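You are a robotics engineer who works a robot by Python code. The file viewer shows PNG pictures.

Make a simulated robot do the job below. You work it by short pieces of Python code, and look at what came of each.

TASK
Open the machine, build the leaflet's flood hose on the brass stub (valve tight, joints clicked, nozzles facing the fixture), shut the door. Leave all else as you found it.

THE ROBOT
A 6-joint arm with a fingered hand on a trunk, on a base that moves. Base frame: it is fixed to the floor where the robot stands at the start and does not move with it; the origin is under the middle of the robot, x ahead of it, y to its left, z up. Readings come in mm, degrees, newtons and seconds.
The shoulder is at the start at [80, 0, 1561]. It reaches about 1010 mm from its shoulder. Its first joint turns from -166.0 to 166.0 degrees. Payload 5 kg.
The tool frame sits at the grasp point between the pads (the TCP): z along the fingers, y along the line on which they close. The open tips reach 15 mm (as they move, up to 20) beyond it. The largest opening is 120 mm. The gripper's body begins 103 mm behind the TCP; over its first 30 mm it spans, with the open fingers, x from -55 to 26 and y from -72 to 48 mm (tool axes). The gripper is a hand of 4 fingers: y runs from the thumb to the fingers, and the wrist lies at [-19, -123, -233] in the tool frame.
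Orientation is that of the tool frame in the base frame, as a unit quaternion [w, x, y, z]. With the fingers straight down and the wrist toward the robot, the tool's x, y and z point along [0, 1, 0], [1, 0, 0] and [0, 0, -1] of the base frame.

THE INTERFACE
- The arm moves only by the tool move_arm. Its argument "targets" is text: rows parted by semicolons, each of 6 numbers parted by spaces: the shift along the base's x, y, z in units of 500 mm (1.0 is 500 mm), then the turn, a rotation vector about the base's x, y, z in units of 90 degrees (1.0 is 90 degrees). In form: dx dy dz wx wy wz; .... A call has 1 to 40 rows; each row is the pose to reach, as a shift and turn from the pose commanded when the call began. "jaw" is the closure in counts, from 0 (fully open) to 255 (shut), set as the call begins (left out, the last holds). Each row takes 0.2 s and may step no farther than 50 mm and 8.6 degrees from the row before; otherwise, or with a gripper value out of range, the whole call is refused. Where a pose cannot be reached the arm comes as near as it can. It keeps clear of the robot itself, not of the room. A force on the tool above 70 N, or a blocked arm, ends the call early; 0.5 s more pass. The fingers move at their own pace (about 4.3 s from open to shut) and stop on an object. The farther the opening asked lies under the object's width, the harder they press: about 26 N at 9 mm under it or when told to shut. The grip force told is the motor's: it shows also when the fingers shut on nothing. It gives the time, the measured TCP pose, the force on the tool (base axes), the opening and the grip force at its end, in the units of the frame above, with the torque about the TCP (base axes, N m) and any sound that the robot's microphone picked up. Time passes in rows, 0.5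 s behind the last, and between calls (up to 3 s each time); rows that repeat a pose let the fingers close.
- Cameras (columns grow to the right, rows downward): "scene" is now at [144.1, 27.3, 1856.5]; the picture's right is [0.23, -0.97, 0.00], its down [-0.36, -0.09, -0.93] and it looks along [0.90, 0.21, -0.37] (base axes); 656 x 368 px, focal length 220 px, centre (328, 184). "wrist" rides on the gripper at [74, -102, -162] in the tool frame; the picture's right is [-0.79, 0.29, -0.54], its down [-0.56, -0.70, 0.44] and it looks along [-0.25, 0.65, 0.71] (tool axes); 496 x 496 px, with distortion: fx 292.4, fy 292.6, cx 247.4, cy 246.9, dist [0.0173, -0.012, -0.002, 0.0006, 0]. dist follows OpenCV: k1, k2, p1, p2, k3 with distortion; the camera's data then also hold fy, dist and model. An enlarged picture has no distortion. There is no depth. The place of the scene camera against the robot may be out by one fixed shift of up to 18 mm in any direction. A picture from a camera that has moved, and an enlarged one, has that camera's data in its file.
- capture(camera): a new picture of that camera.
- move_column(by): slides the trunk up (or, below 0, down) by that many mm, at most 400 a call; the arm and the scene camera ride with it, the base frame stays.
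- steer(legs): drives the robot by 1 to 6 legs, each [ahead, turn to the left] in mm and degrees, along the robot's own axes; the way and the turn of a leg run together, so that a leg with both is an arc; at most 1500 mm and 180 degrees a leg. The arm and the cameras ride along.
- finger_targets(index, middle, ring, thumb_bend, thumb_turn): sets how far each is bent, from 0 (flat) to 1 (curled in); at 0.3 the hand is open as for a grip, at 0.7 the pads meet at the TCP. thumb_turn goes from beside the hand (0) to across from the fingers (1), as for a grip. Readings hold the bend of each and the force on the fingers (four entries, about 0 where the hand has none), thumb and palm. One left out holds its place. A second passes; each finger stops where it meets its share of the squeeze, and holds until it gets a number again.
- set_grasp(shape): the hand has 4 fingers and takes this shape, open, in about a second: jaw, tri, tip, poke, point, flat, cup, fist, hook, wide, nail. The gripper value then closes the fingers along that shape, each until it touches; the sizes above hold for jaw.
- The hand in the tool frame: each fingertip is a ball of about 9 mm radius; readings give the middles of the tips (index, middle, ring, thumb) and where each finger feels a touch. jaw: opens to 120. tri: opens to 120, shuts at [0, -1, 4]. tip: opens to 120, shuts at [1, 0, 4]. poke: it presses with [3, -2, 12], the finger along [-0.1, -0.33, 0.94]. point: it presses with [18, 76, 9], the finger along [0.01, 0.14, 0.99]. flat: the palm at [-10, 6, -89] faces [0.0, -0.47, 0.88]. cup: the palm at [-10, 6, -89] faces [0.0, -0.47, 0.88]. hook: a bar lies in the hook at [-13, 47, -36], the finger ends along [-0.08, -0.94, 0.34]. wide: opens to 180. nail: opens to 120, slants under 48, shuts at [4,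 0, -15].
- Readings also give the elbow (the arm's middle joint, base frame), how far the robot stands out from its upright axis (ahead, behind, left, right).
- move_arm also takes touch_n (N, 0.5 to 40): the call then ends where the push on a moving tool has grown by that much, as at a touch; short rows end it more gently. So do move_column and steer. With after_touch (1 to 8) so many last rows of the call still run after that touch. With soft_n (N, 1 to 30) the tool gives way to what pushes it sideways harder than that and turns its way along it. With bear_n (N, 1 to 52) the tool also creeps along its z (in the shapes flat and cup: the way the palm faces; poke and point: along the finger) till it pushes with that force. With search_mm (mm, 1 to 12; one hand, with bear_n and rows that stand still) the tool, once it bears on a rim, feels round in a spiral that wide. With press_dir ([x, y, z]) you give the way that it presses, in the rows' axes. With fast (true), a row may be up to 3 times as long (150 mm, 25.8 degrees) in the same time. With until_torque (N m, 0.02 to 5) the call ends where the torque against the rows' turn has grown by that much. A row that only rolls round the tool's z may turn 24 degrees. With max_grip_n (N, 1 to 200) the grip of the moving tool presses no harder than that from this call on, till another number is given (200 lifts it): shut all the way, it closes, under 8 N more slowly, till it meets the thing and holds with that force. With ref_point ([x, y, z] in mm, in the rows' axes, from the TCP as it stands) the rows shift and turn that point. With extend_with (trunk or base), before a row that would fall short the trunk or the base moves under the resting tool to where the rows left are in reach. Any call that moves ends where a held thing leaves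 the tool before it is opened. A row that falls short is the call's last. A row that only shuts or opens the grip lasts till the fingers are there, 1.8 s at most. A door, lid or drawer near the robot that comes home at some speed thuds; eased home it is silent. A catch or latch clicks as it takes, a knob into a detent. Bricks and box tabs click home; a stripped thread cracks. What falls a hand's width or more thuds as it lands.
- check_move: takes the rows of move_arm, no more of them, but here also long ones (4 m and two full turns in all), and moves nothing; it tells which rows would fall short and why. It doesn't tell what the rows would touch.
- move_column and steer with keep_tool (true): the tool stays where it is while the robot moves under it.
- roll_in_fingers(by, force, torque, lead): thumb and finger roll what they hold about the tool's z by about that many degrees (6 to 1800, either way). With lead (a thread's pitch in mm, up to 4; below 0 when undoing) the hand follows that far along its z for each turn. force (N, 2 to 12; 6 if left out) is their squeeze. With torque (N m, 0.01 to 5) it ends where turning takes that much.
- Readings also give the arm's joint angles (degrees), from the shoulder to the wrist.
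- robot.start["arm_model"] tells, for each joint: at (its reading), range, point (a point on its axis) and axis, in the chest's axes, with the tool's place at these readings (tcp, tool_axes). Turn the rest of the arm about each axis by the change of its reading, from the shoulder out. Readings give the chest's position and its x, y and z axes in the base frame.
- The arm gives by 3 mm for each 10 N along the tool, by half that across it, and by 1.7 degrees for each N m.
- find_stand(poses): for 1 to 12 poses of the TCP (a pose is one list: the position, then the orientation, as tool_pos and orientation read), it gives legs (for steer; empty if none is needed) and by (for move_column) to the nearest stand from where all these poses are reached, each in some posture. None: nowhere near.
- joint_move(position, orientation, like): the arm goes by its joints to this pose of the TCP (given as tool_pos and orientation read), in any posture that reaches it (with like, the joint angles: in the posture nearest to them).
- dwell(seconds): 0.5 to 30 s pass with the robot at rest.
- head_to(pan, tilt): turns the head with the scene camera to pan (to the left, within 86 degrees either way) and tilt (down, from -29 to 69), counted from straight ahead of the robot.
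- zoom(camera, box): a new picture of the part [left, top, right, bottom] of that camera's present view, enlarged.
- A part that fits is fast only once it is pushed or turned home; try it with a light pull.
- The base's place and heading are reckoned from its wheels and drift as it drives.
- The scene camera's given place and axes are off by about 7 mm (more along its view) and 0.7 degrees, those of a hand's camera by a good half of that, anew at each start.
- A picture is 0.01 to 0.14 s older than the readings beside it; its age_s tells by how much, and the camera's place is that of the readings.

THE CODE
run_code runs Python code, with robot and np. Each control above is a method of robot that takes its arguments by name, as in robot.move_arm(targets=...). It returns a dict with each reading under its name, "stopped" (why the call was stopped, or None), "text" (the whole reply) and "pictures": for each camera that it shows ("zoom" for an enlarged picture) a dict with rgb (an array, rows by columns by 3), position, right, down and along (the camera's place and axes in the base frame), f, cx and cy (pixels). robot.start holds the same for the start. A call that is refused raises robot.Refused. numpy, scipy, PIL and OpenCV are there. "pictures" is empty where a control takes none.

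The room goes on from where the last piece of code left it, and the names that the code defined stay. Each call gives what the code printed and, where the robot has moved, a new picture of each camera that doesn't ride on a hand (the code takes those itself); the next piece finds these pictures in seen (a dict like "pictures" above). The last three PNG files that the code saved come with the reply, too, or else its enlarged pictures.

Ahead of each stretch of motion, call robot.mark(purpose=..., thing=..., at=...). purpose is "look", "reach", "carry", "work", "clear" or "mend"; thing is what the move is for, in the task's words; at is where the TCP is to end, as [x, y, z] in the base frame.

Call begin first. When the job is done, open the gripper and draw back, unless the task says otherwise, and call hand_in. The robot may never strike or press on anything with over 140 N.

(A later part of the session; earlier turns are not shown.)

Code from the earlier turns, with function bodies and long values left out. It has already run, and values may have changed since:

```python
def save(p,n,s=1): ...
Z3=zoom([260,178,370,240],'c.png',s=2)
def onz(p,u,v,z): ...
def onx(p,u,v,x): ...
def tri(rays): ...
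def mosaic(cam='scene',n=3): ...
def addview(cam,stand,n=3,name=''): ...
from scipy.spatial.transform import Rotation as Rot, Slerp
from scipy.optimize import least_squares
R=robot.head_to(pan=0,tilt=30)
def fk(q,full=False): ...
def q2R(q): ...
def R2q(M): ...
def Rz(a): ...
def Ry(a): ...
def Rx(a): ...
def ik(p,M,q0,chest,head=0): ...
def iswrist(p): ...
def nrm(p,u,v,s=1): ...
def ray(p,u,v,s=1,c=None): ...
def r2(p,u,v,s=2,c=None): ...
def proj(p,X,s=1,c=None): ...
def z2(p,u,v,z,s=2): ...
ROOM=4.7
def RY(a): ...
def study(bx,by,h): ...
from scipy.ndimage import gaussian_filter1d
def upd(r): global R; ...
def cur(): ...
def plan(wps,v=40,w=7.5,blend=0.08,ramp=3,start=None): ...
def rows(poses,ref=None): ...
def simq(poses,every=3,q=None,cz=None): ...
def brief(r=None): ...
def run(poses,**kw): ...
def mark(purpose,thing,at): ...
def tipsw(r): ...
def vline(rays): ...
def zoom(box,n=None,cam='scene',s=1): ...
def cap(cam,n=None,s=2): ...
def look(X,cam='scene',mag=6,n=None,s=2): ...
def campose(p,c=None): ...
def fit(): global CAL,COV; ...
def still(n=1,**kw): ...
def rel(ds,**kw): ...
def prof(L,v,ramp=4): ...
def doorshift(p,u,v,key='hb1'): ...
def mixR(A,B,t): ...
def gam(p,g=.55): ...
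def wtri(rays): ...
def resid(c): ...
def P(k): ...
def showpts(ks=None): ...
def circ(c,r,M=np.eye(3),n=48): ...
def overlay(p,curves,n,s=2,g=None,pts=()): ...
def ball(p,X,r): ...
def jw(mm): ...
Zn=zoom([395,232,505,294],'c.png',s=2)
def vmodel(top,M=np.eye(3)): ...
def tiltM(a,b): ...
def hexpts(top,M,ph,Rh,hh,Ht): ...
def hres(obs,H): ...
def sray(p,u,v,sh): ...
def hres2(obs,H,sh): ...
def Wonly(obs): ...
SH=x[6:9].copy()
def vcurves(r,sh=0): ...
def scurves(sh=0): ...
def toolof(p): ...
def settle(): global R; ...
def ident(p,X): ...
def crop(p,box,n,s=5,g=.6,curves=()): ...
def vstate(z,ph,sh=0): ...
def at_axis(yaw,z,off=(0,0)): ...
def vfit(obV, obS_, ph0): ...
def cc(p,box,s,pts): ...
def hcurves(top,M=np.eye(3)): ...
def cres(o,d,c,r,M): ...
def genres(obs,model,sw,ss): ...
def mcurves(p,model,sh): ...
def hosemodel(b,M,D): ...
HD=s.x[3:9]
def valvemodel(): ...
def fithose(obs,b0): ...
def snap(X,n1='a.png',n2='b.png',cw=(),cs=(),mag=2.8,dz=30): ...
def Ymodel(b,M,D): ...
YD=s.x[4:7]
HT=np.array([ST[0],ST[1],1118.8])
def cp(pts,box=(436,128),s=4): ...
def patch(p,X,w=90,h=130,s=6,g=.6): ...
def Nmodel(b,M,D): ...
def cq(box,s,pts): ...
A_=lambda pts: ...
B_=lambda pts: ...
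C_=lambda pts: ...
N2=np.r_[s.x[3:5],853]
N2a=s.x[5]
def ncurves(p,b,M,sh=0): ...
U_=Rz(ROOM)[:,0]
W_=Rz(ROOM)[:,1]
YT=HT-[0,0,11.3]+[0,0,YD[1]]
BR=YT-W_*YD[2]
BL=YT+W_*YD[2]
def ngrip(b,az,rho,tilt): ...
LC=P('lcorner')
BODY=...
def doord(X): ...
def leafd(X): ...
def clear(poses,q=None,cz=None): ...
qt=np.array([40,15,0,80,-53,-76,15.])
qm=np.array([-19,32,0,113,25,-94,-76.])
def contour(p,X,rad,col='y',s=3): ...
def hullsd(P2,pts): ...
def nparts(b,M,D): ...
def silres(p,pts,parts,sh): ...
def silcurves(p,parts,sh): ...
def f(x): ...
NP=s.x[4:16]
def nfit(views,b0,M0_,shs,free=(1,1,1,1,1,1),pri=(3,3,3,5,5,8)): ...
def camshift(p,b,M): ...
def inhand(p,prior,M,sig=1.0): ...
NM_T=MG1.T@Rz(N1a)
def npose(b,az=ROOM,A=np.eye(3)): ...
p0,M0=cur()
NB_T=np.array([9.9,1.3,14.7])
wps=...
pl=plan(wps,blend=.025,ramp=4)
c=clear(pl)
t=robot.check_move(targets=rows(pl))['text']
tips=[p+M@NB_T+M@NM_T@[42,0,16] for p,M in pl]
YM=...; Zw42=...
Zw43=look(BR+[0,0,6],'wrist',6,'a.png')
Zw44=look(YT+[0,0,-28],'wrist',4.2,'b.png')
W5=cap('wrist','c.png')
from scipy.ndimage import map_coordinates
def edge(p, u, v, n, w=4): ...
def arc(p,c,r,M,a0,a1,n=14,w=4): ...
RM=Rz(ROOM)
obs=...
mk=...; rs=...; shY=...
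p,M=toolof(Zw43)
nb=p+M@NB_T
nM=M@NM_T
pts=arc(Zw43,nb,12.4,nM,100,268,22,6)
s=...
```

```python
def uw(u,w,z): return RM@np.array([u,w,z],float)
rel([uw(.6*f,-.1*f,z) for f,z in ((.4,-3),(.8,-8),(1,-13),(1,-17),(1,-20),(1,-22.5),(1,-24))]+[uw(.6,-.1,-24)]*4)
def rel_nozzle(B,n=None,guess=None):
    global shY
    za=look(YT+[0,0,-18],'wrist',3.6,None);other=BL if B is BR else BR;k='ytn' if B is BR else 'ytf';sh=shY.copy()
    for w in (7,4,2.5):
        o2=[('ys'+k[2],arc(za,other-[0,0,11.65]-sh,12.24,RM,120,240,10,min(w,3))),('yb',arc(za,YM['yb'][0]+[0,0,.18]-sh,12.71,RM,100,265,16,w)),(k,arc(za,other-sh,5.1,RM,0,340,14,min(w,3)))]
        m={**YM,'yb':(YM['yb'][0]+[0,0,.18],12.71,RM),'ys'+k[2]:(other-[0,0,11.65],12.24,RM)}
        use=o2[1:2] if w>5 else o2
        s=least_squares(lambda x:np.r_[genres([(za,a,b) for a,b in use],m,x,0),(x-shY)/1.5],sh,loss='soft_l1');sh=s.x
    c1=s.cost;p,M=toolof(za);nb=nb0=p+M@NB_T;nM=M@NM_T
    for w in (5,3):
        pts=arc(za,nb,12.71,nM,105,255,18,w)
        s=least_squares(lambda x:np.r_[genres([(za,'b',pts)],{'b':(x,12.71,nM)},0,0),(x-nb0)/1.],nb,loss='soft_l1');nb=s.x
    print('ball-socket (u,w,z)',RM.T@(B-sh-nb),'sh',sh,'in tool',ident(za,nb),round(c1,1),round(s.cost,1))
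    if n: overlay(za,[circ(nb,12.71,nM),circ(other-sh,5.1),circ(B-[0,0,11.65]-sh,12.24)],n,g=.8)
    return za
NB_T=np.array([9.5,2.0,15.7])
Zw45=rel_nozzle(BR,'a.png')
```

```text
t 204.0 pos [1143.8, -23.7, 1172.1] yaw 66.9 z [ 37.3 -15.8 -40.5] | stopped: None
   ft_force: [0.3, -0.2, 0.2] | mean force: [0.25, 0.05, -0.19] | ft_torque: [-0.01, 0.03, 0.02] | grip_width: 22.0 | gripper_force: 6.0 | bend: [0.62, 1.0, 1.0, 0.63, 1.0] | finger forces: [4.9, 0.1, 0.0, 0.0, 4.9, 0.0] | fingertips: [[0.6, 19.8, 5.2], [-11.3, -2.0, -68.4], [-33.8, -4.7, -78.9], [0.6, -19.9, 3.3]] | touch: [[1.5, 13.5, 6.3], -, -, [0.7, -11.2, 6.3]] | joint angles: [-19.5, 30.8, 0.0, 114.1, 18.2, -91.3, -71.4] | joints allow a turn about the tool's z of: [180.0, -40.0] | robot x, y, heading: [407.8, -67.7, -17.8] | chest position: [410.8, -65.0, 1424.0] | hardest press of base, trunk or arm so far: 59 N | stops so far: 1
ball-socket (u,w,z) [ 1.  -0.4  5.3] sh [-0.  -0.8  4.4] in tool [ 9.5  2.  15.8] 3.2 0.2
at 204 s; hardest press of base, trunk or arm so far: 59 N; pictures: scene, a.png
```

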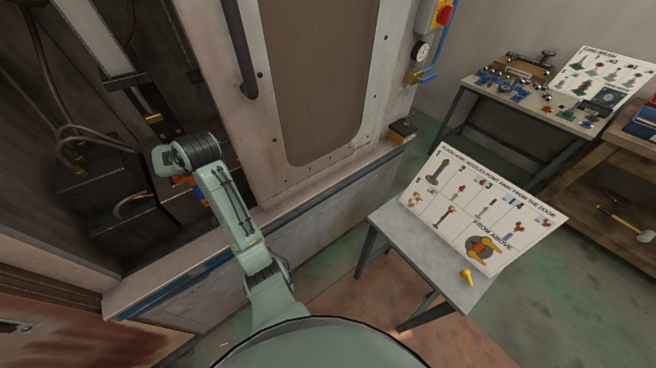

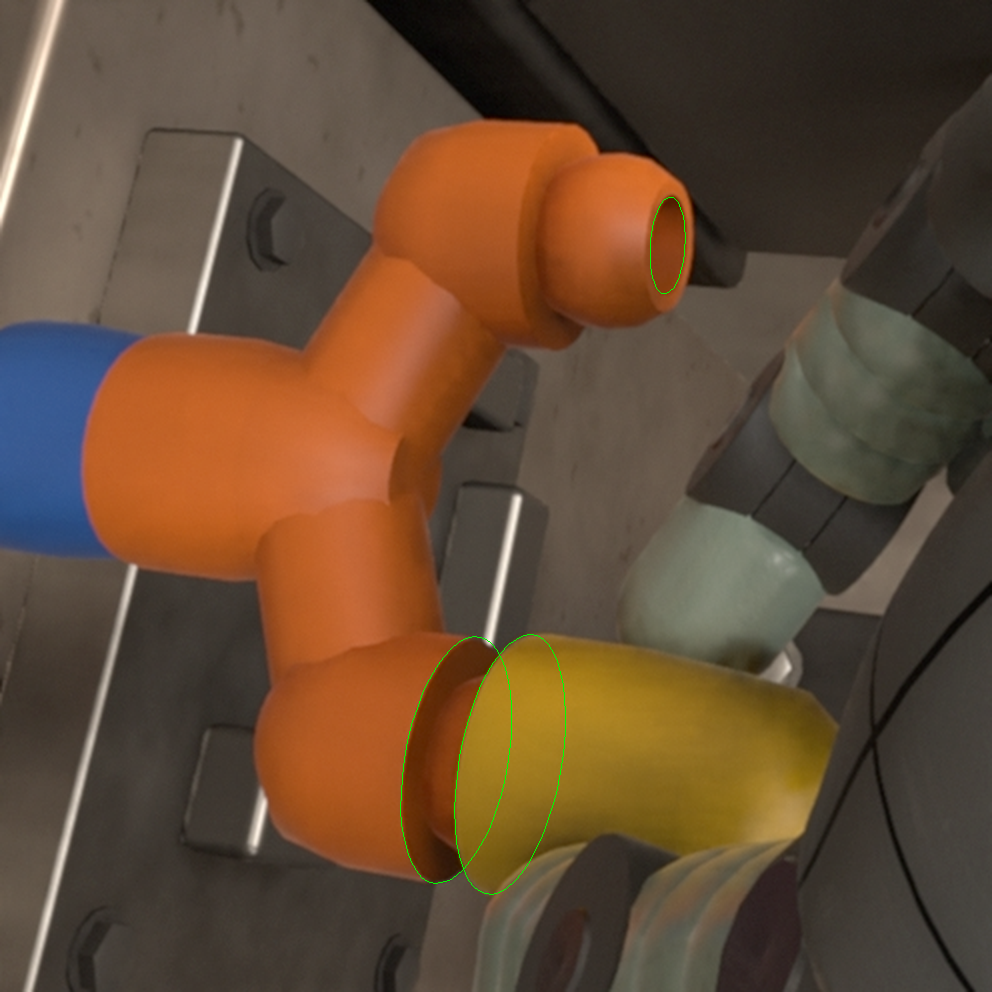

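```python
mark('work','first nozzle',(1145,-24,1165))
rel([uw(.7,-.1,-.5)]*9,bear_n=3.8,press_dir=[float(a) for a in uw(.07,0,-1)])
r=upd(robot.dwell(seconds=0.6));brief()
Zw46=rel_nozzle(BR,'a.png')
```

```text
t 206.1 pos [1144.6, -24.1, 1165.0] yaw 67.0 z [ 37.4 -15.7 -40.5] | stopped: None
   ft_force: [-0.7, -0.3, 3.7] | mean force: [0.15, -0.12, 2.12] | ft_torque: [-0.05, -0.03, 0.02] | grip_width: 22.5 | gripper_force: 5.8 | bend: [0.62, 1.0, 1.0, 0.63, 1.0] | finger forces: [5.4, 0.0, 0.1, 0.0, 5.6, 0.0] | fingertips: [[0.6, 19.8, 5.2], [-11.3, -2.0, -68.4], [-33.8, -4.7, -78.9], [0.6, -19.9, 3.3]] | touch: [[-0.4, 12.9, 5.8], -, -, [0.3, -12.0, 4.7]] | joint angles: [-19.5, 30.0, 0.0, 113.8, 18.3, -90.2, -71.8] | joints allow a turn about the tool's z of: [180.0, -40.0] | robot x, y, heading: [407.8, -67.7, -17.8] | chest position: [410.3, -65.1, 1424.0] | hardest press of base, trunk or arm so far: 59 N | stops so far: 1
t 206.7 pos [1145.1, -24.6, 1164.5] yaw 66.9 z [ 37.4 -15.8 -40.4] | stopped: None
   ft_force: [-0.9, 0.5, 3.1] | mean force: [0.42, -0.03, 3.98] | ft_torque: [-0.02, -0.03, 0.02] | grip_width: 22.9 | gripper_force: 6.2 | bend: [0.62, 1.0, 1.0, 0.63, 1.0] | finger forces: [5.3, 0.1, 0.0, 0.1, 5.5, 0.1] | fingertips: [[0.6, 19.8, 5.2], [-11.3, -2.0, -68.4], [-33.8, -4.7, -78.9], [0.6, -19.9, 3.3]] | touch: [[0.9, 13.2, 6.6], -, -, [-0.3, -12.2, 5.9]] | joint angles: [-19.4, 30.0, 0.0, 113.7, 18.3, -90.1, -71.9] | robot x, y, heading: [407.8, -67.7, -17.8] | chest position: [410.4, -65.1, 1424.0] | heard: snap | hardest press of base, trunk or arm so far: 59 N | stops so far: 1
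ball-socket (u,w,z) [-0.8  1.2 12.2] sh [0.7 0.9 2.9] in tool [ 8.9  2.1 15.3] 12.1 1.5
at 207 s; hardest press of base, trunk or arm so far: 59 N; pictures: scene, a.png
```

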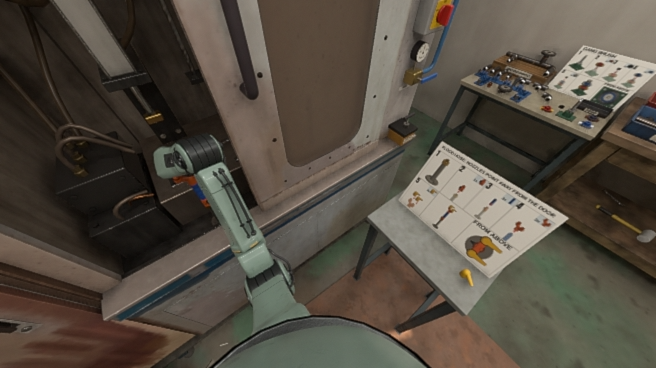

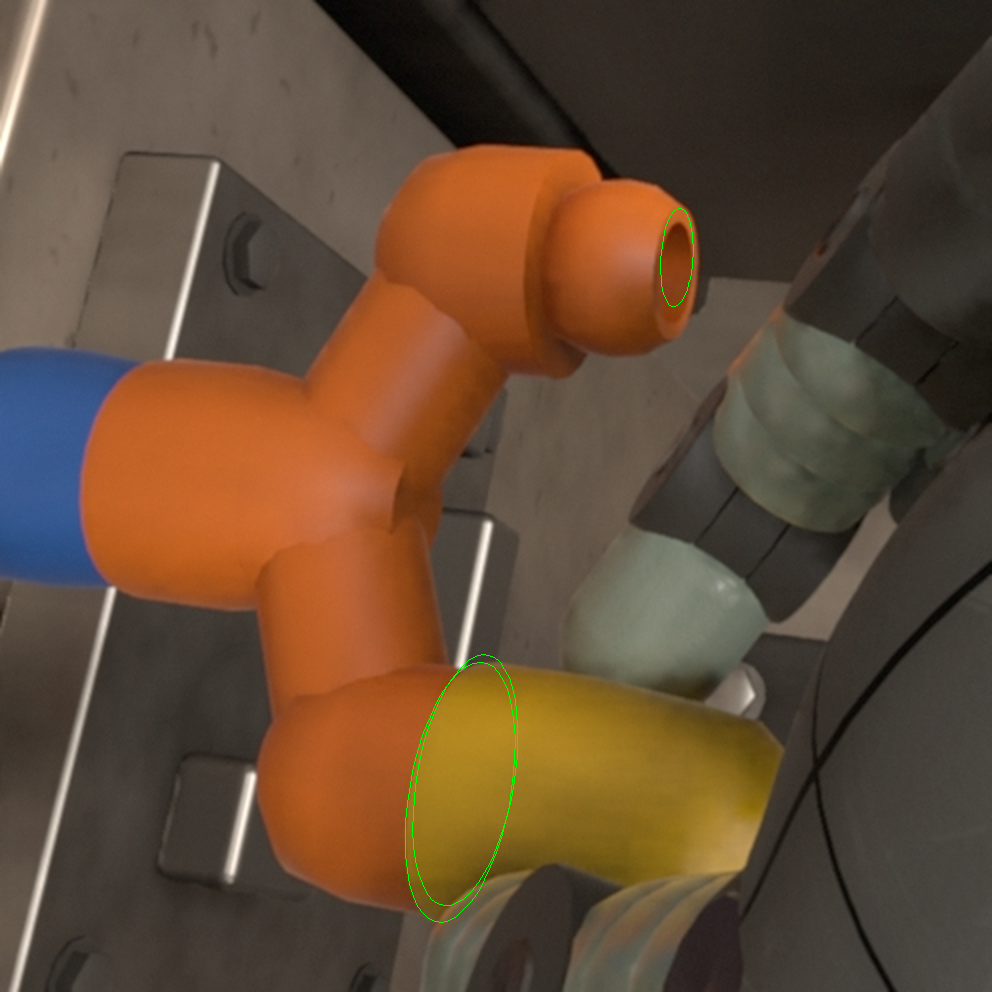

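```python
mark('clear','first nozzle',(1140,-24,1200))
still(1,jaw=jw(39))
Zw47=look(YT+[0,0,-18],'wrist',3,'a.png')
Zn7=look(N2+[0,0,20],'scene',6,None)
N2g=N2+[1.9,-1.2,-1];sh=np.array([1.9,.7,.2])
b,M,x,sd,k=nfit([Zn7,Zn,Z3],N2g,Rz(N2a),[sh,np.array([1.6,.3,-.1]),np.array([.4,-.5,.9])],pri=(3,3,.3,.05,.05,8));print(b,x,sd,k)
N2=b;N2a=N2a+x[5]
overlay(Zn7,silcurves(Zn7,nparts(N2,Rz(N2a),NP),sh)+[np.array([LC,LC-U_*445])-sh],'b.png')
for rho,t in ((70,38),(66,33),(75,42),(62,28),(70,32)):
    p,M=ngrip(N2,N2a,rho,t)
    print(rho,t,[round(leafd(p+M@np.array(c))-r) for c,r in BODY],clear([(p,M)],qt),clear([ngrip(BL-[0,0,11.3],ROOM,rho,t)],qm))
```

```text
t 208.2 pos [1143.7, -24.6, 1162.6] yaw 66.9 z [ 37.3 -15.8 -40.5] | stopped: None
   ft_force: [-0.1, 0.4, -0.6] | mean force: [-0.05, 0.05, 0.89] | ft_torque: [-0.03, 0.0, -0.01] | grip_width: 39.1 | gripper_force: 0.1 | bend: [0.56, 0.94, 0.96, 0.57, 1.0] | finger forces: [0.0, 0.1, 0.1, 0.1, 0.0, 0.0] | fingertips: [[-0.2, 28.9, 4.9], [-11.2, -4.7, -57.3], [-32.9, -8.4, -66.0], [-0.1, -30.4, 3.5]] | joint angles: [-19.4, 30.0, 0.0, 113.6, 18.3, -90.1, -71.9] | joints allow a turn about the tool's z of: [180.0, -40.0] | robot x, y, heading: [407.8, -67.7, -17.8] | chest position: [410.8, -65.0, 1424.0] | hardest press of base, trunk or arm so far: 59 N | stops so far: 1
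[ 478.9 -667.7  851.9] [-0.2  0.2 -0.1 -0.   0.   1.1] [0.1 0.2 0.2 0.  0.1 0.2] 0.9904761904761905
70 38 [71, 69, 43, 25, 65, 57, 9, 8, 44, 23, 69] {'q': array([ 55.4,  34.9,   0. ,  53.7, -50.5, -96.5,  44.8]), 'err': 0.0, 'j6': 96, 'door': 329, 'leaf': 8} {'q': array([-22.1,  35.4,   0. , 108.1,  24. , -96.4, -70.5]), 'err': 0.0, 'j6': 96, 'door': 37, 'leaf': 609}
66 33 [77, 75, 48, 26, 65, 59, 15, 13, 49, 25, 67] {'q': array([ 56.5,  33.8,   0. ,  57.3, -47.7, -97.5,  48. ]), 'err': 0.0, 'j6': 97, 'door': 344, 'leaf': 13} {'q': array([-22.6,  37.6,   0. , 106. ,  22.3, -99.1, -64.8]), 'err': 0.0, 'j6': 99, 'door': 36, 'leaf': 616}
75 42 [71, 69, 42, 30, 66, 58, 5, 4, 39, 21, 71] {'q': array([ 54.3,  34.4,   0. ,  53. , -53.1, -94.8,  40.7]), 'err': 0.0, 'j6': 95, 'door': 316, 'leaf': 4} {'q': array([-20.8,  33.8,   0. , 109.1,  27.8, -94.5, -76.7]), 'err': 0.0, 'j6': 94, 'door': 31, 'leaf': 602}
62 28 [85, 82, 54, 29, 65, 62, 22, 19, 55, 27, 65] {'q': array([ 57.6,  32.6,   0. ,  61. , -45.2, -98.2,  51.6]), 'err': 0.0, 'j6': 98, 'door': 358, 'leaf': 19} {'q': array([ -22.8,   39.7,    0. ,  103.5,   21.2, -101.4,  -59.2]), 'err': 0.0, 'j6': 101, 'door': 34, 'leaf': 621}
70 32 [91, 85, 55, 40, 69, 65, 18, 12, 49, 24, 69] {'q': array([ 56.5,  31.1,   0. ,  62.5, -47.5, -95.6,  44.3]), 'err': 0.0, 'j6': 96, 'door': 346, 'leaf': 12} {'q': array([ -21.3,   38.6,    0. ,  104.1,   26.3, -100.4,  -67.4]), 'err': 0.0, 'j6': 100, 'door': 22, 'leaf': 612}
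at 208 s; hardest press of base, trunk or arm so far: 59 N; pictures: scene, a.png, b.png
```

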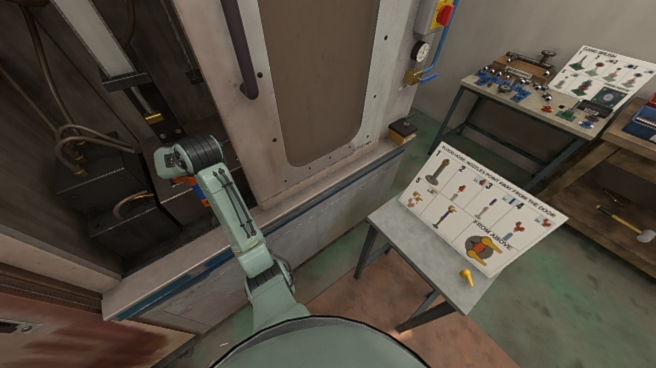

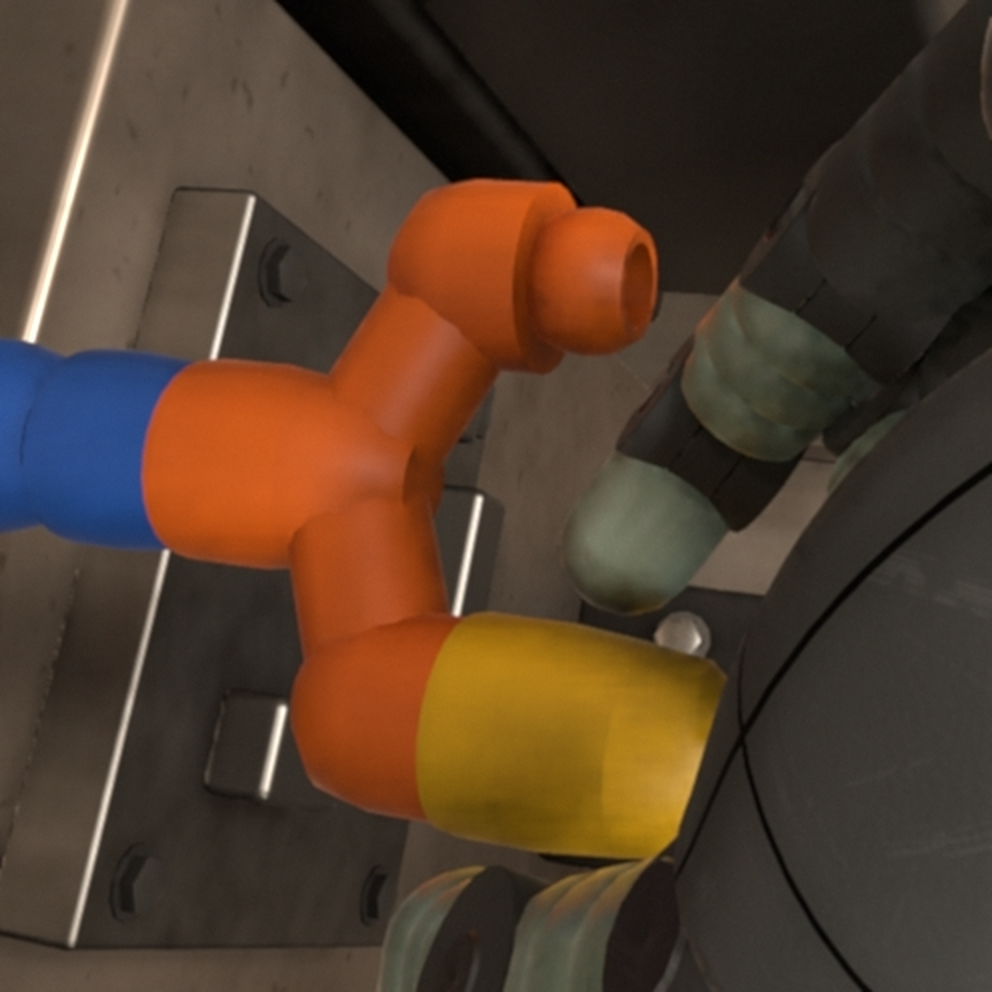

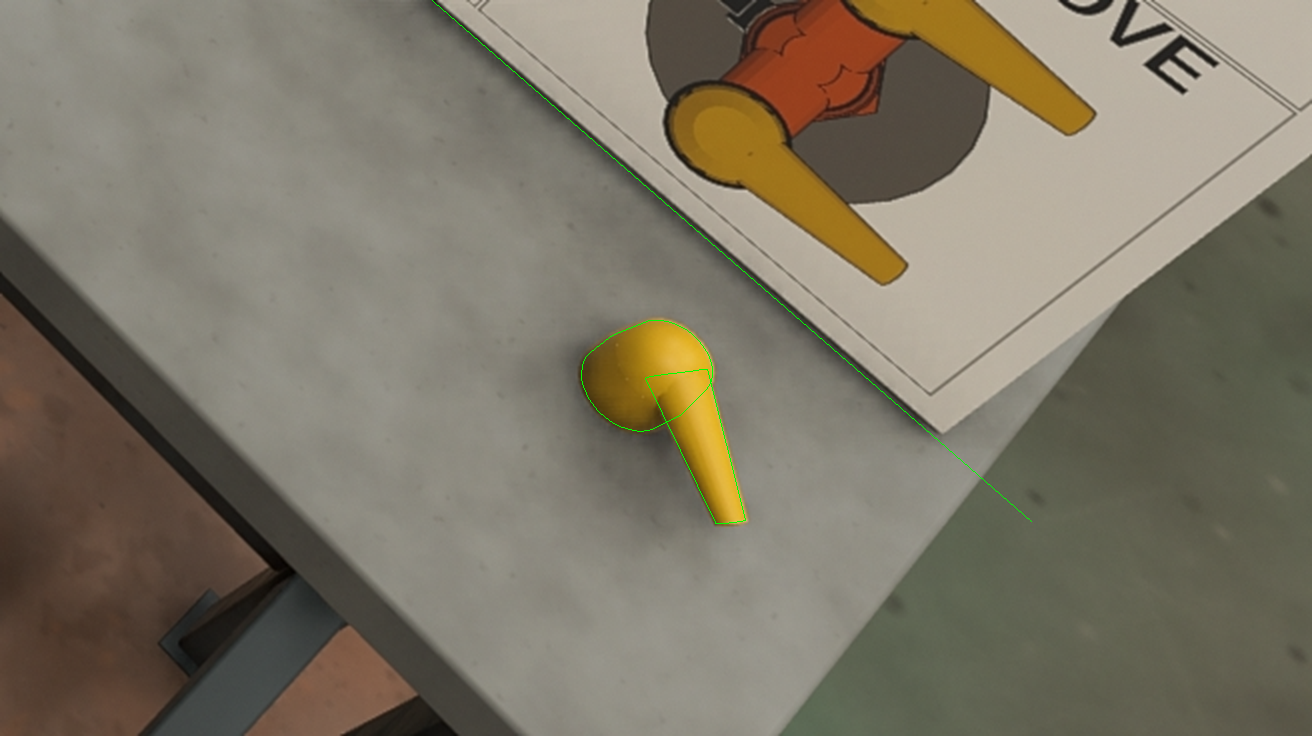

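```python
RHO2,T2=63,31
G2,MG2=ngrip(N2,N2a,RHO2,T2)
p0,M0=cur()
wps=[(p0+[0,0,42],M0),(p0+[0,0,44]-U_*70+W_*8,Rz(-6)@M0),ngrip(np.array([990,-90,1055.]),335,62,44),ngrip(np.array([800,-420,975.]),262,62,39),ngrip(N2+[25,45,75],N2a+14,RHO2,T2+1),(G2+[0,0,42],MG2)]
pl=plan(wps,blend=.015,ramp=5,w=8.2);c=clear(pl);print(len(pl),c,[(p-p0).round() for p,_ in pl[:6]])
t=robot.check_move(targets=rows(pl))['text'];print(t)
if t.startswith('every') and c['door']>28 and c['leaf']>12 and len(pl)<=40 and all(np.linalg.norm((p-p0)[:2])<3 for p,_ in pl[:4] if (p-p0)[2]<28):
    mark('reach','second nozzle',G2)
    run(pl,jaw=jw(44))
    Zs29=look(YT-[0,0,15],'scene',6,'c.png')
    Zn8=look(N2+[0,0,30],'scene',6,None);Zw48=look(N2+[0,0,25],'wrist',3,None)
    parts=nparts(N2,Rz(N2a),NP)
    overlay(Zw48,silcurves(Zw48,parts,0),'a.png')
    overlay(Zn8,silcurves(Zn8,parts,sh)+[ball(Zn8,x-sh,8.5) for x in tipsw(R)[[0,3]]],'b.png')
```

```text
34 {'q': array([  57.1,   33.9,    0. ,   64.9,  -47.5, -103.3,   45.4]), 'err': 0.0, 'j6': 105, 'door': 39, 'leaf': 37} [array([-0.,  0.,  8.]), array([-2.,  0., 23.]), array([-16.,   0.,  40.]), array([-46.,   1.,  43.]), array([-80.,  -6.,  28.]), array([-100.,  -20.,   -2.])]
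would fall short: row 29 (row 29: joint 5 at its end (1 is at the shoulder); short by 18.0 mm and 198.0 degrees; another posture of the arm reaches the last pose; with extend_with the robot looks for a place from which the rows are in reach)
fingertips at the last pose, as now bent (base frame): [[458.0, -685.0, 909.0], [499.0, -681.0, 967.0], [493.0, -668.0, 986.0], [505.0, -648.0, 910.0]]
at 208 s; hardest press of base, trunk or arm so far: 59 N; pictures: scene
```

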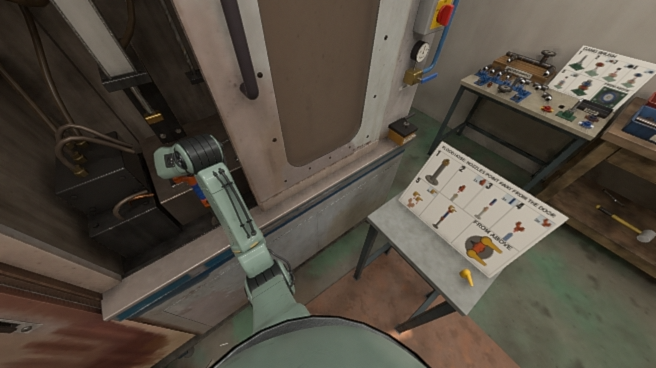

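```python
def rows(poses,ref=None):
    p0,M0=cur() if ref is None else ref;out=[];last=np.zeros(3)
    for p,M in poses:
        rv=Rot.from_matrix(M@M0.T).as_rotvec();n=np.linalg.norm(rv)
        if n>1e-6:
            alt=rv*(1-2*np.pi/n)
            if np.linalg.norm(alt-last)<np.linalg.norm(rv-last): rv=alt
        last=rv;out.append(' '.join('%.5f'%x for x in np.r_[(p-p0)/500,rv/(np.pi/2)]))
    return '; '.join(out)
pl=plan(wps,blend=.015,ramp=5,w=7.8);c=clear(pl);print(len(pl),c,[(p-p0).round() for p,_ in pl[:6]])
t=robot.check_move(targets=rows(pl))['text'];print(t)
if t.startswith('every') and c['door']>28 and c['leaf']>12 and len(pl)<=40:
    mark('reach','second nozzle',G2)
    run(pl,jaw=jw(44))
    Zs29=look(YT-[0,0,15],'scene',6,'c.png')
    Zn8=look(N2+[0,0,30],'scene',6,None);Zw48=look(N2+[0,0,25],'wrist',3,None)
    parts=nparts(N2,Rz(N2a),NP)
    overlay(Zw48,silcurves(Zw48,parts,0),'a.png')
    overlay(Zn8,silcurves(Zn8,parts,sh)+[ball(Zn8,x-sh,8.5) for x in tipsw(R)[[0,3]]],'b.png')
```

```text
34 {'q': array([  57.1,   33.9,    0. ,   64.9,  -47.5, -103.3,   45.4]), 'err': 0.0, 'j6': 105, 'door': 39, 'leaf': 37} [array([-0.,  0.,  8.]), array([-2.,  0., 24.]), array([-17.,   1.,  40.]), array([-48.,   1.,  43.]), array([-81.,  -7.,  26.]), array([-102.,  -22.,   -5.])]
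every row is in reach
fingertips at the last pose, as now bent (base frame): [[458.0, -685.0, 909.0], [499.0, -681.0, 967.0], [493.0, -668.0, 986.0], [505.0, -648.0, 910.0]]
t 215.4 pos [482.4, -668.2, 914.3] yaw -140.9 z [-18.7  22.9 -49.1] | stopped: None
   ft_force: [-0.5, 0.4, -0.4] | ft_torque: [-0.01, -0.02, -0.01] | grip_width: 43.4 | gripper_force: 0.0 | bend: [0.55, 0.93, 0.95, 0.55, 1.0] | finger forces: [0.0, 0.1, 0.0, 0.0, 0.1, 0.1] | fingertips: [[-0.3, 31.2, 4.1], [-12.0, -4.2, -55.6], [-32.9, -8.4, -66.0], [0.2, -31.6, 2.7]] | joint angles: [57.2, 34.0, 0.0, 65.0, -47.5, -103.6, 45.3] | joints allow a turn about the tool's z of: [30.0, -140.0] | robot x, y, heading: [407.8, -67.7, -17.8] | chest position: [411.5, -66.9, 1425.2] | hardest press of base, trunk or arm so far: 59 N | stops so far: 1
at 215 s; hardest press of base, trunk or arm so far: 59 N; pictures: scene, c.png, a.png, b.png
```

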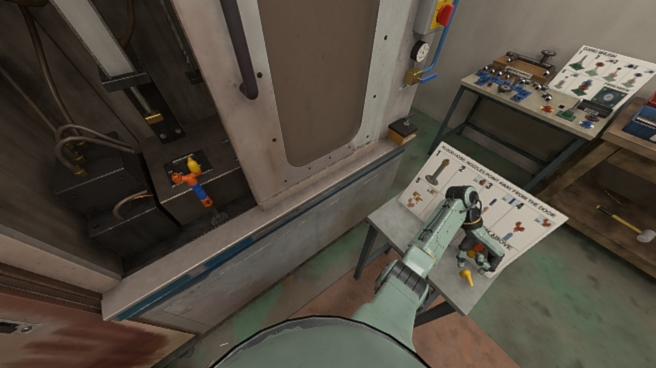

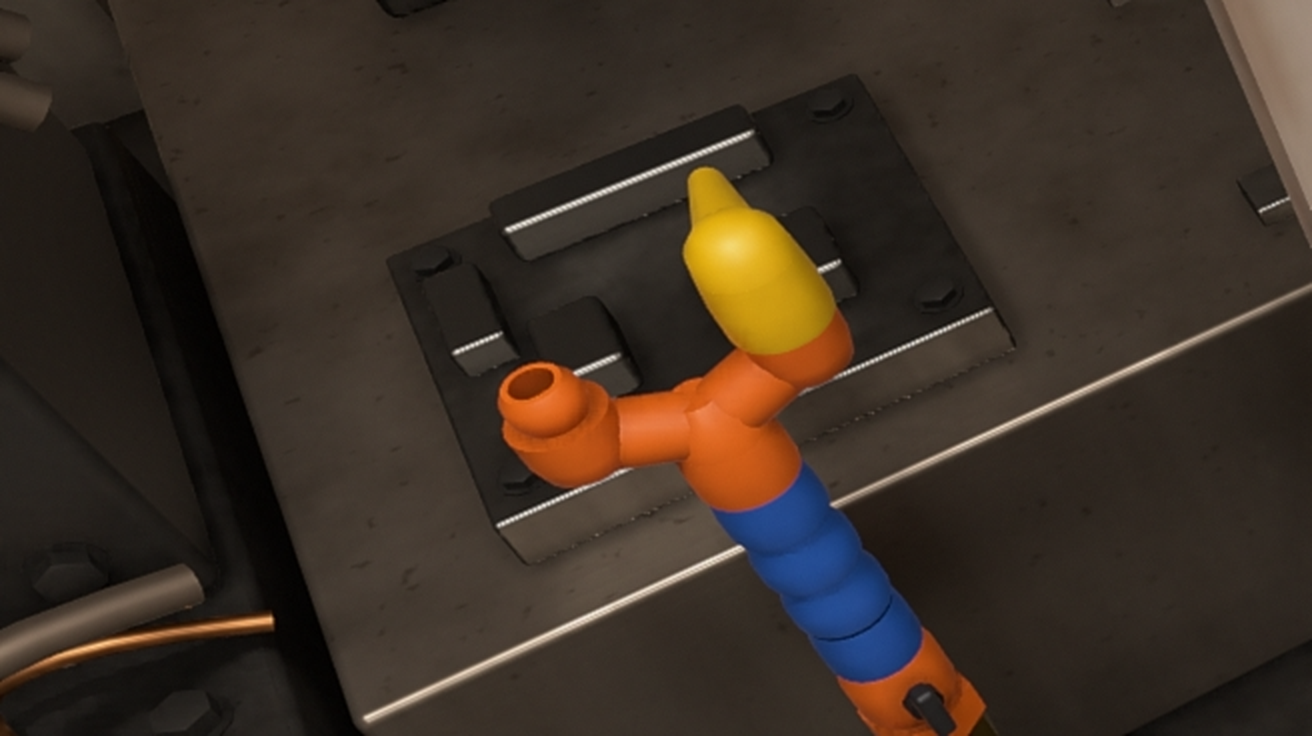

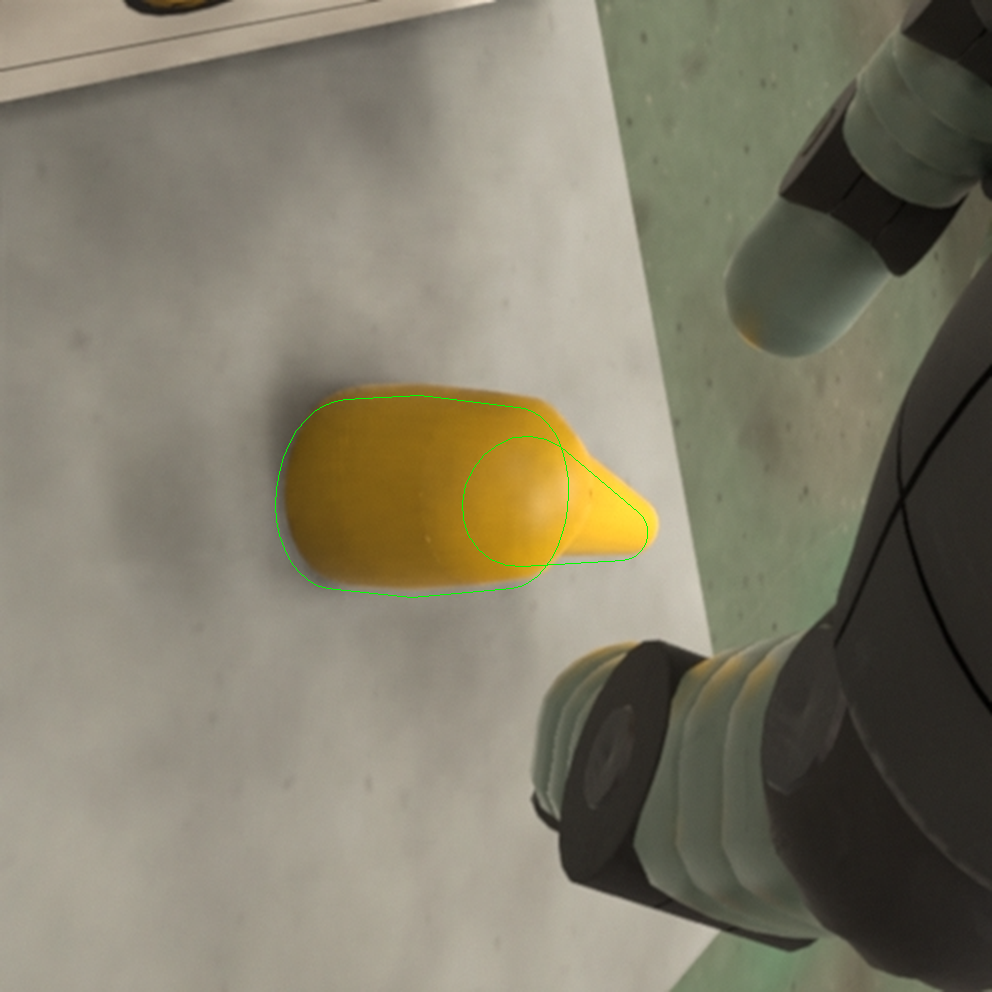

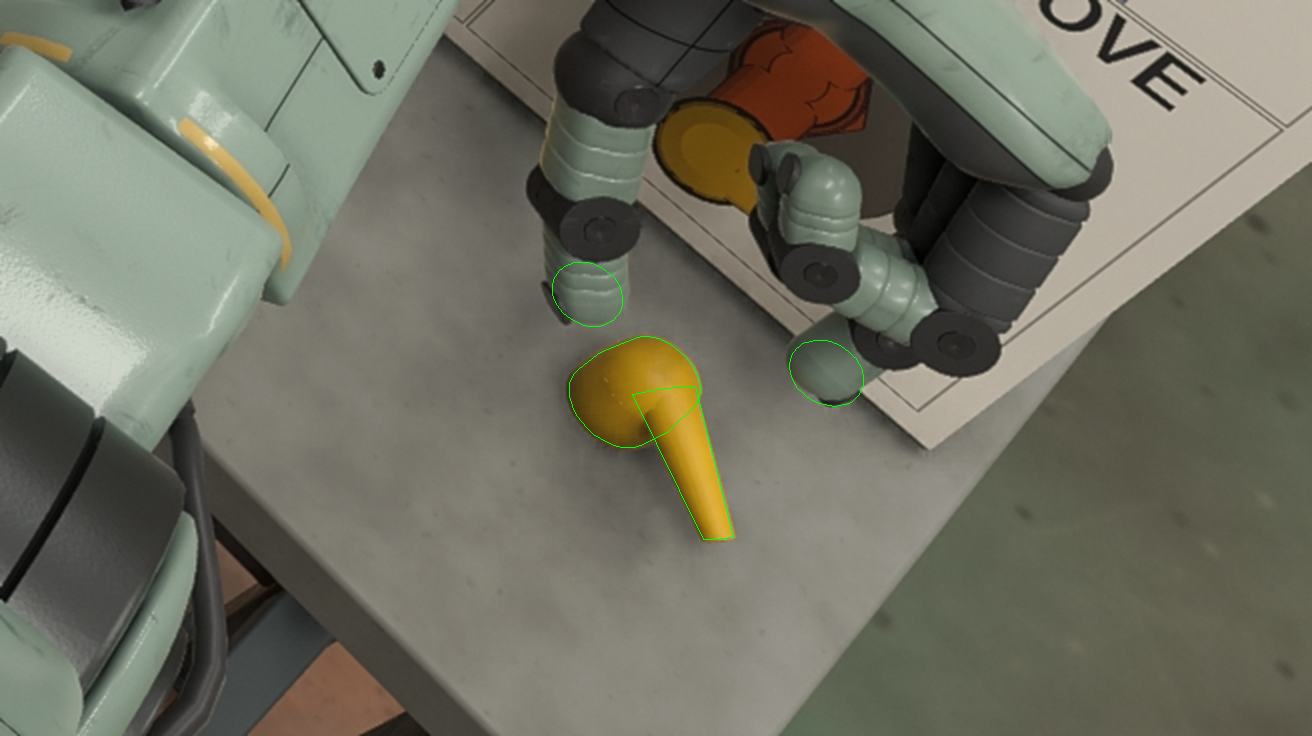

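```python
shw=camshift(Zw48,N2,Rz(N2a));d=campose(Zw48)[0]-N2;d/=np.linalg.norm(d);shw=shw-d*(shw@d);print(shw,toolof(Zw48)[0])
G2,MG2=ngrip(N2-shw*0.8,N2a,RHO2,T2);G2=G2-[0,0,1];print(G2)
run(plan([(G2,MG2)],v=11))
Zn9=look(N2+[0,0,30],'scene',6,None);Zw49=look(N2+[0,0,18],'wrist',3,None)
overlay(Zw49,silcurves(Zw49,parts,0)+[ball(Zw49,x,8.5) for x in tipsw(R)[[0,3]]],'a.png')
crop(Zn9,[400,150,900,570],'b.png',4,g=1,curves=silcurves(Zn9,parts,sh)+[ball(Zn9,x-sh,8.5) for x in tipsw(R)[[0,3]]]+[tipsw(R)[[0,3]]-sh,circ(N2+[0,0,14]-sh,.5)])
print(tipsw(R)[[0,3]].mean(0),N2)
```

```text
[ 1.1  1.  -0.8] [ 481.6 -669.5  913.1]
[ 480.  -669.3  869.8]
t 217.2 pos [480.6, -671.4, 868.7] yaw -140.9 z [-18.7  22.9 -49.1] | stopped: None
   ft_force: [0.3, -0.1, -0.2] | ft_torque: [0.03, 0.03, 0.02] | grip_width: 43.4 | gripper_force: 0.1 | bend: [0.55, 0.93, 0.95, 0.55, 1.0] | finger forces: [0.0, 0.0, 0.1, 0.0, 0.0, 0.0] | fingertips: [[-0.3, 31.2, 4.1], [-12.0, -4.2, -55.6], [-32.9, -8.4, -66.0], [0.2, -31.6, 2.7]] | joint angles: [57.3, 34.5, 0.0, 56.5, -46.4, -98.0, 51.1] | joints allow a turn about the tool's z of: [20.0, -130.0] | robot x, y, heading: [407.8, -67.7, -17.8] | chest position: [411.5, -66.6, 1425.2] | hardest press of base, trunk or arm so far: 59 N | stops so far: 1
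[ 479.6 -669.9  865.8] [ 478.9 -667.7  851.9]
at 217 s; hardest press of base, trunk or arm so far: 59 N; pictures: scene, a.png, b.png
```

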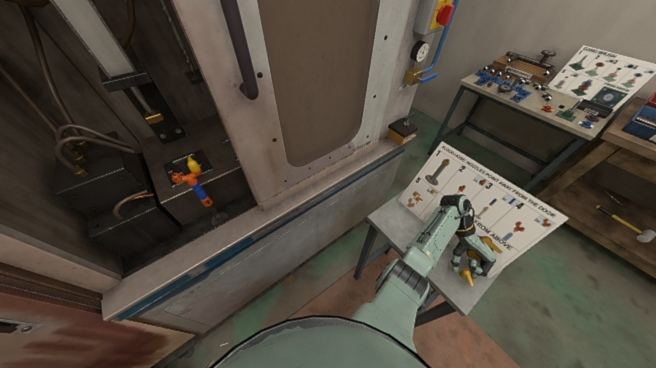

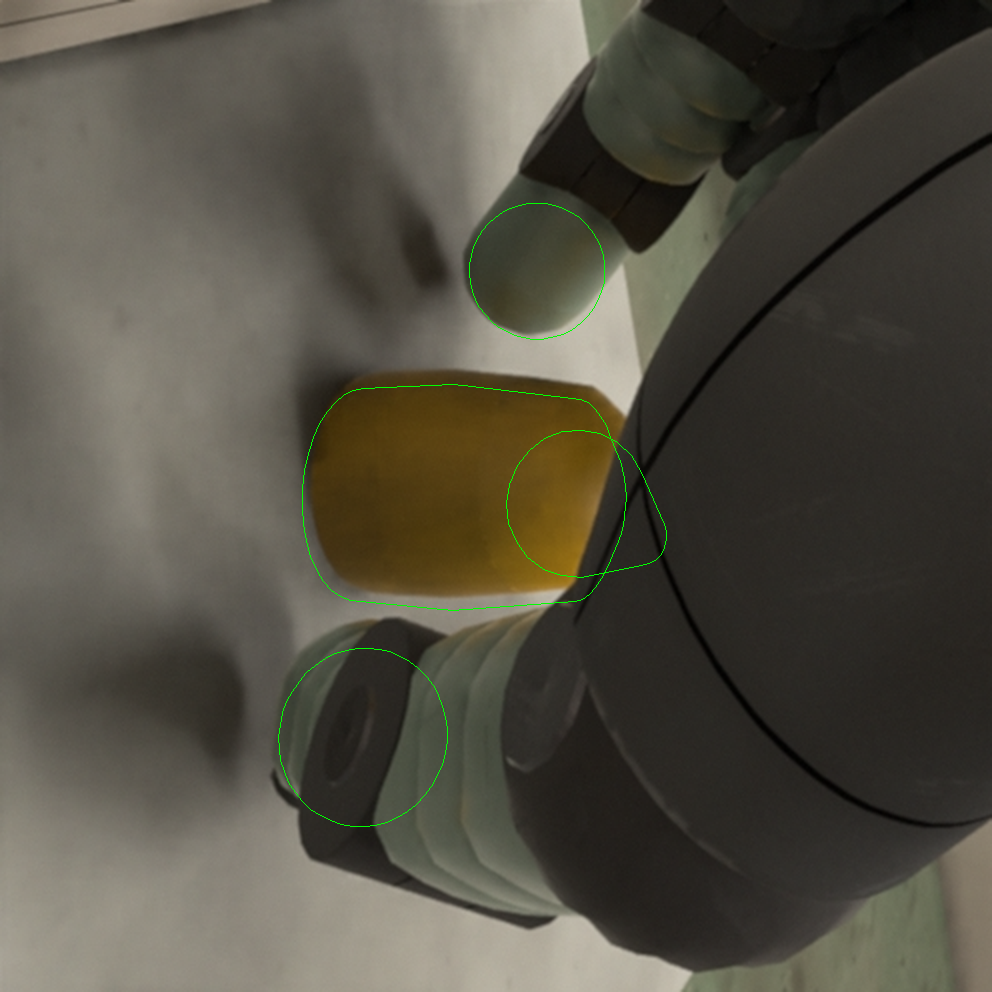

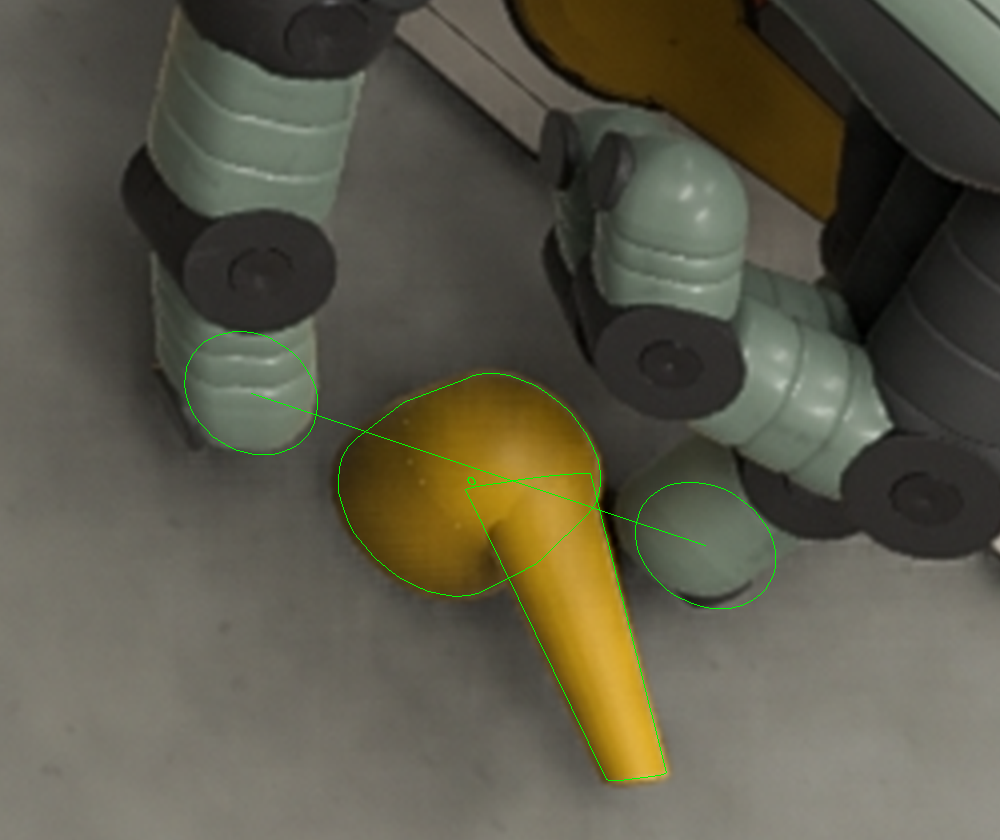

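```python
print(cur())
```

```text
(array([ 480.6, -671.4,  868.7]), array([[ 0.5, -0.8, -0.3],
       [-0.7, -0.6,  0.4],
       [-0.5,  0. , -0.9]]))
at 217 s; hardest press of base, trunk or arm so far: 59 N; pictures: none, as the robot has not moved
```

```python
p0,M0=cur()
mark('reach','second nozzle',p0+[-.6,.8,.3])
rel([(-.3,.4,.15),(-.6,.8,.3)]+[(-.6,.8,.3)]*4,jaw=255,max_grip_n=6)
print(R['text'])
Zw50=look(N2+[0,0,12],'wrist',3.5,'a.png');Zn10=look(N2+[0,0,12],'scene',6,'b.png')
```

```text
t 219.8 pos [480.7, -670.4, 868.3] yaw -140.9 z [-18.7  22.9 -49.1] | stopped: None
   ft_force: [-0.8, -0.7, 0.2] | mean force: [0.13, 0.03, 0.25] | ft_torque: [0.03, -0.03, -0.01] | grip_width: 18.4 | gripper_force: 6.5 | bend: [0.64, 1.0, 1.0, 0.62, 1.0] | finger forces: [5.6, 0.0, 0.0, 0.0, 5.7, 0.0] | fingertips: [[1.3, 15.7, 4.7], [-10.8, -3.0, -68.8], [-33.3, -6.4, -78.4], [0.4, -22.4, 2.9]] | touch: [[-0.7, 9.3, 6.4], -, -, [-1.6, -14.6, 6.1]] | joint angles: [57.4, 34.1, 0.0, 57.3, -46.5, -98.2, 50.8] | joints allow a turn about the tool's z of: [20.0, -130.0] | robot x, y, heading: [407.8, -67.7, -17.8] | chest position: [411.5, -66.6, 1425.2] | hardest press of base, trunk or arm so far: 59 N | stops so far: 1
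t: 219.8
tool_pos: [480.7, -670.4, 868.3]
orientation: [-0.115, 0.87, -0.414, -0.242]
ft_force: [-0.8, -0.7, 0.2]
mean force: [0.13, 0.03, 0.25]
ft_torque: [0.03, -0.03, -0.01]
grip_width: 18.4
gripper_force: 6.5
shape: tip
bend: [0.64, 1.0, 1.0, 0.62, 1.0]
finger forces: [5.6, 0.0, 0.0, 0.0, 5.7, 0.0]
fingertips: [[1.3, 15.7, 4.7], [-10.8, -3.0, -68.8], [-33.3, -6.4, -78.4], [0.4, -22.4, 2.9]]
touch: [[-0.7, 9.3, 6.4], -, -, [-1.6, -14.6, 6.1]]
joint angles: [57.4, 34.1, 0.0, 57.3, -46.5, -98.2, 50.8]
elbow: [554.6, -342.0, 1104.2]
joints allow a turn about the tool's z of: [20.0, -130.0]
trunk travel left (down, up): [-700.0, 140.0]
robot x, y, heading: [407.8, -67.7, -17.8]
stands out: [471.0, 296.0, 338.0, 633.0]
chest position: [411.5, -66.6, 1425.2]
chest axes: [[0.9513, -0.3083, -0.0001], [0.3083, 0.9513, 0.0002], [0.0, -0.0002, 1.0]]
head pan, tilt: [-14.0, 50.1]
hardest press of base, trunk or arm so far: 59 N
stops so far: 1
at 220 s; hardest press of base, trunk or arm so far: 59 N; pictures: scene, a.png, b.png
```

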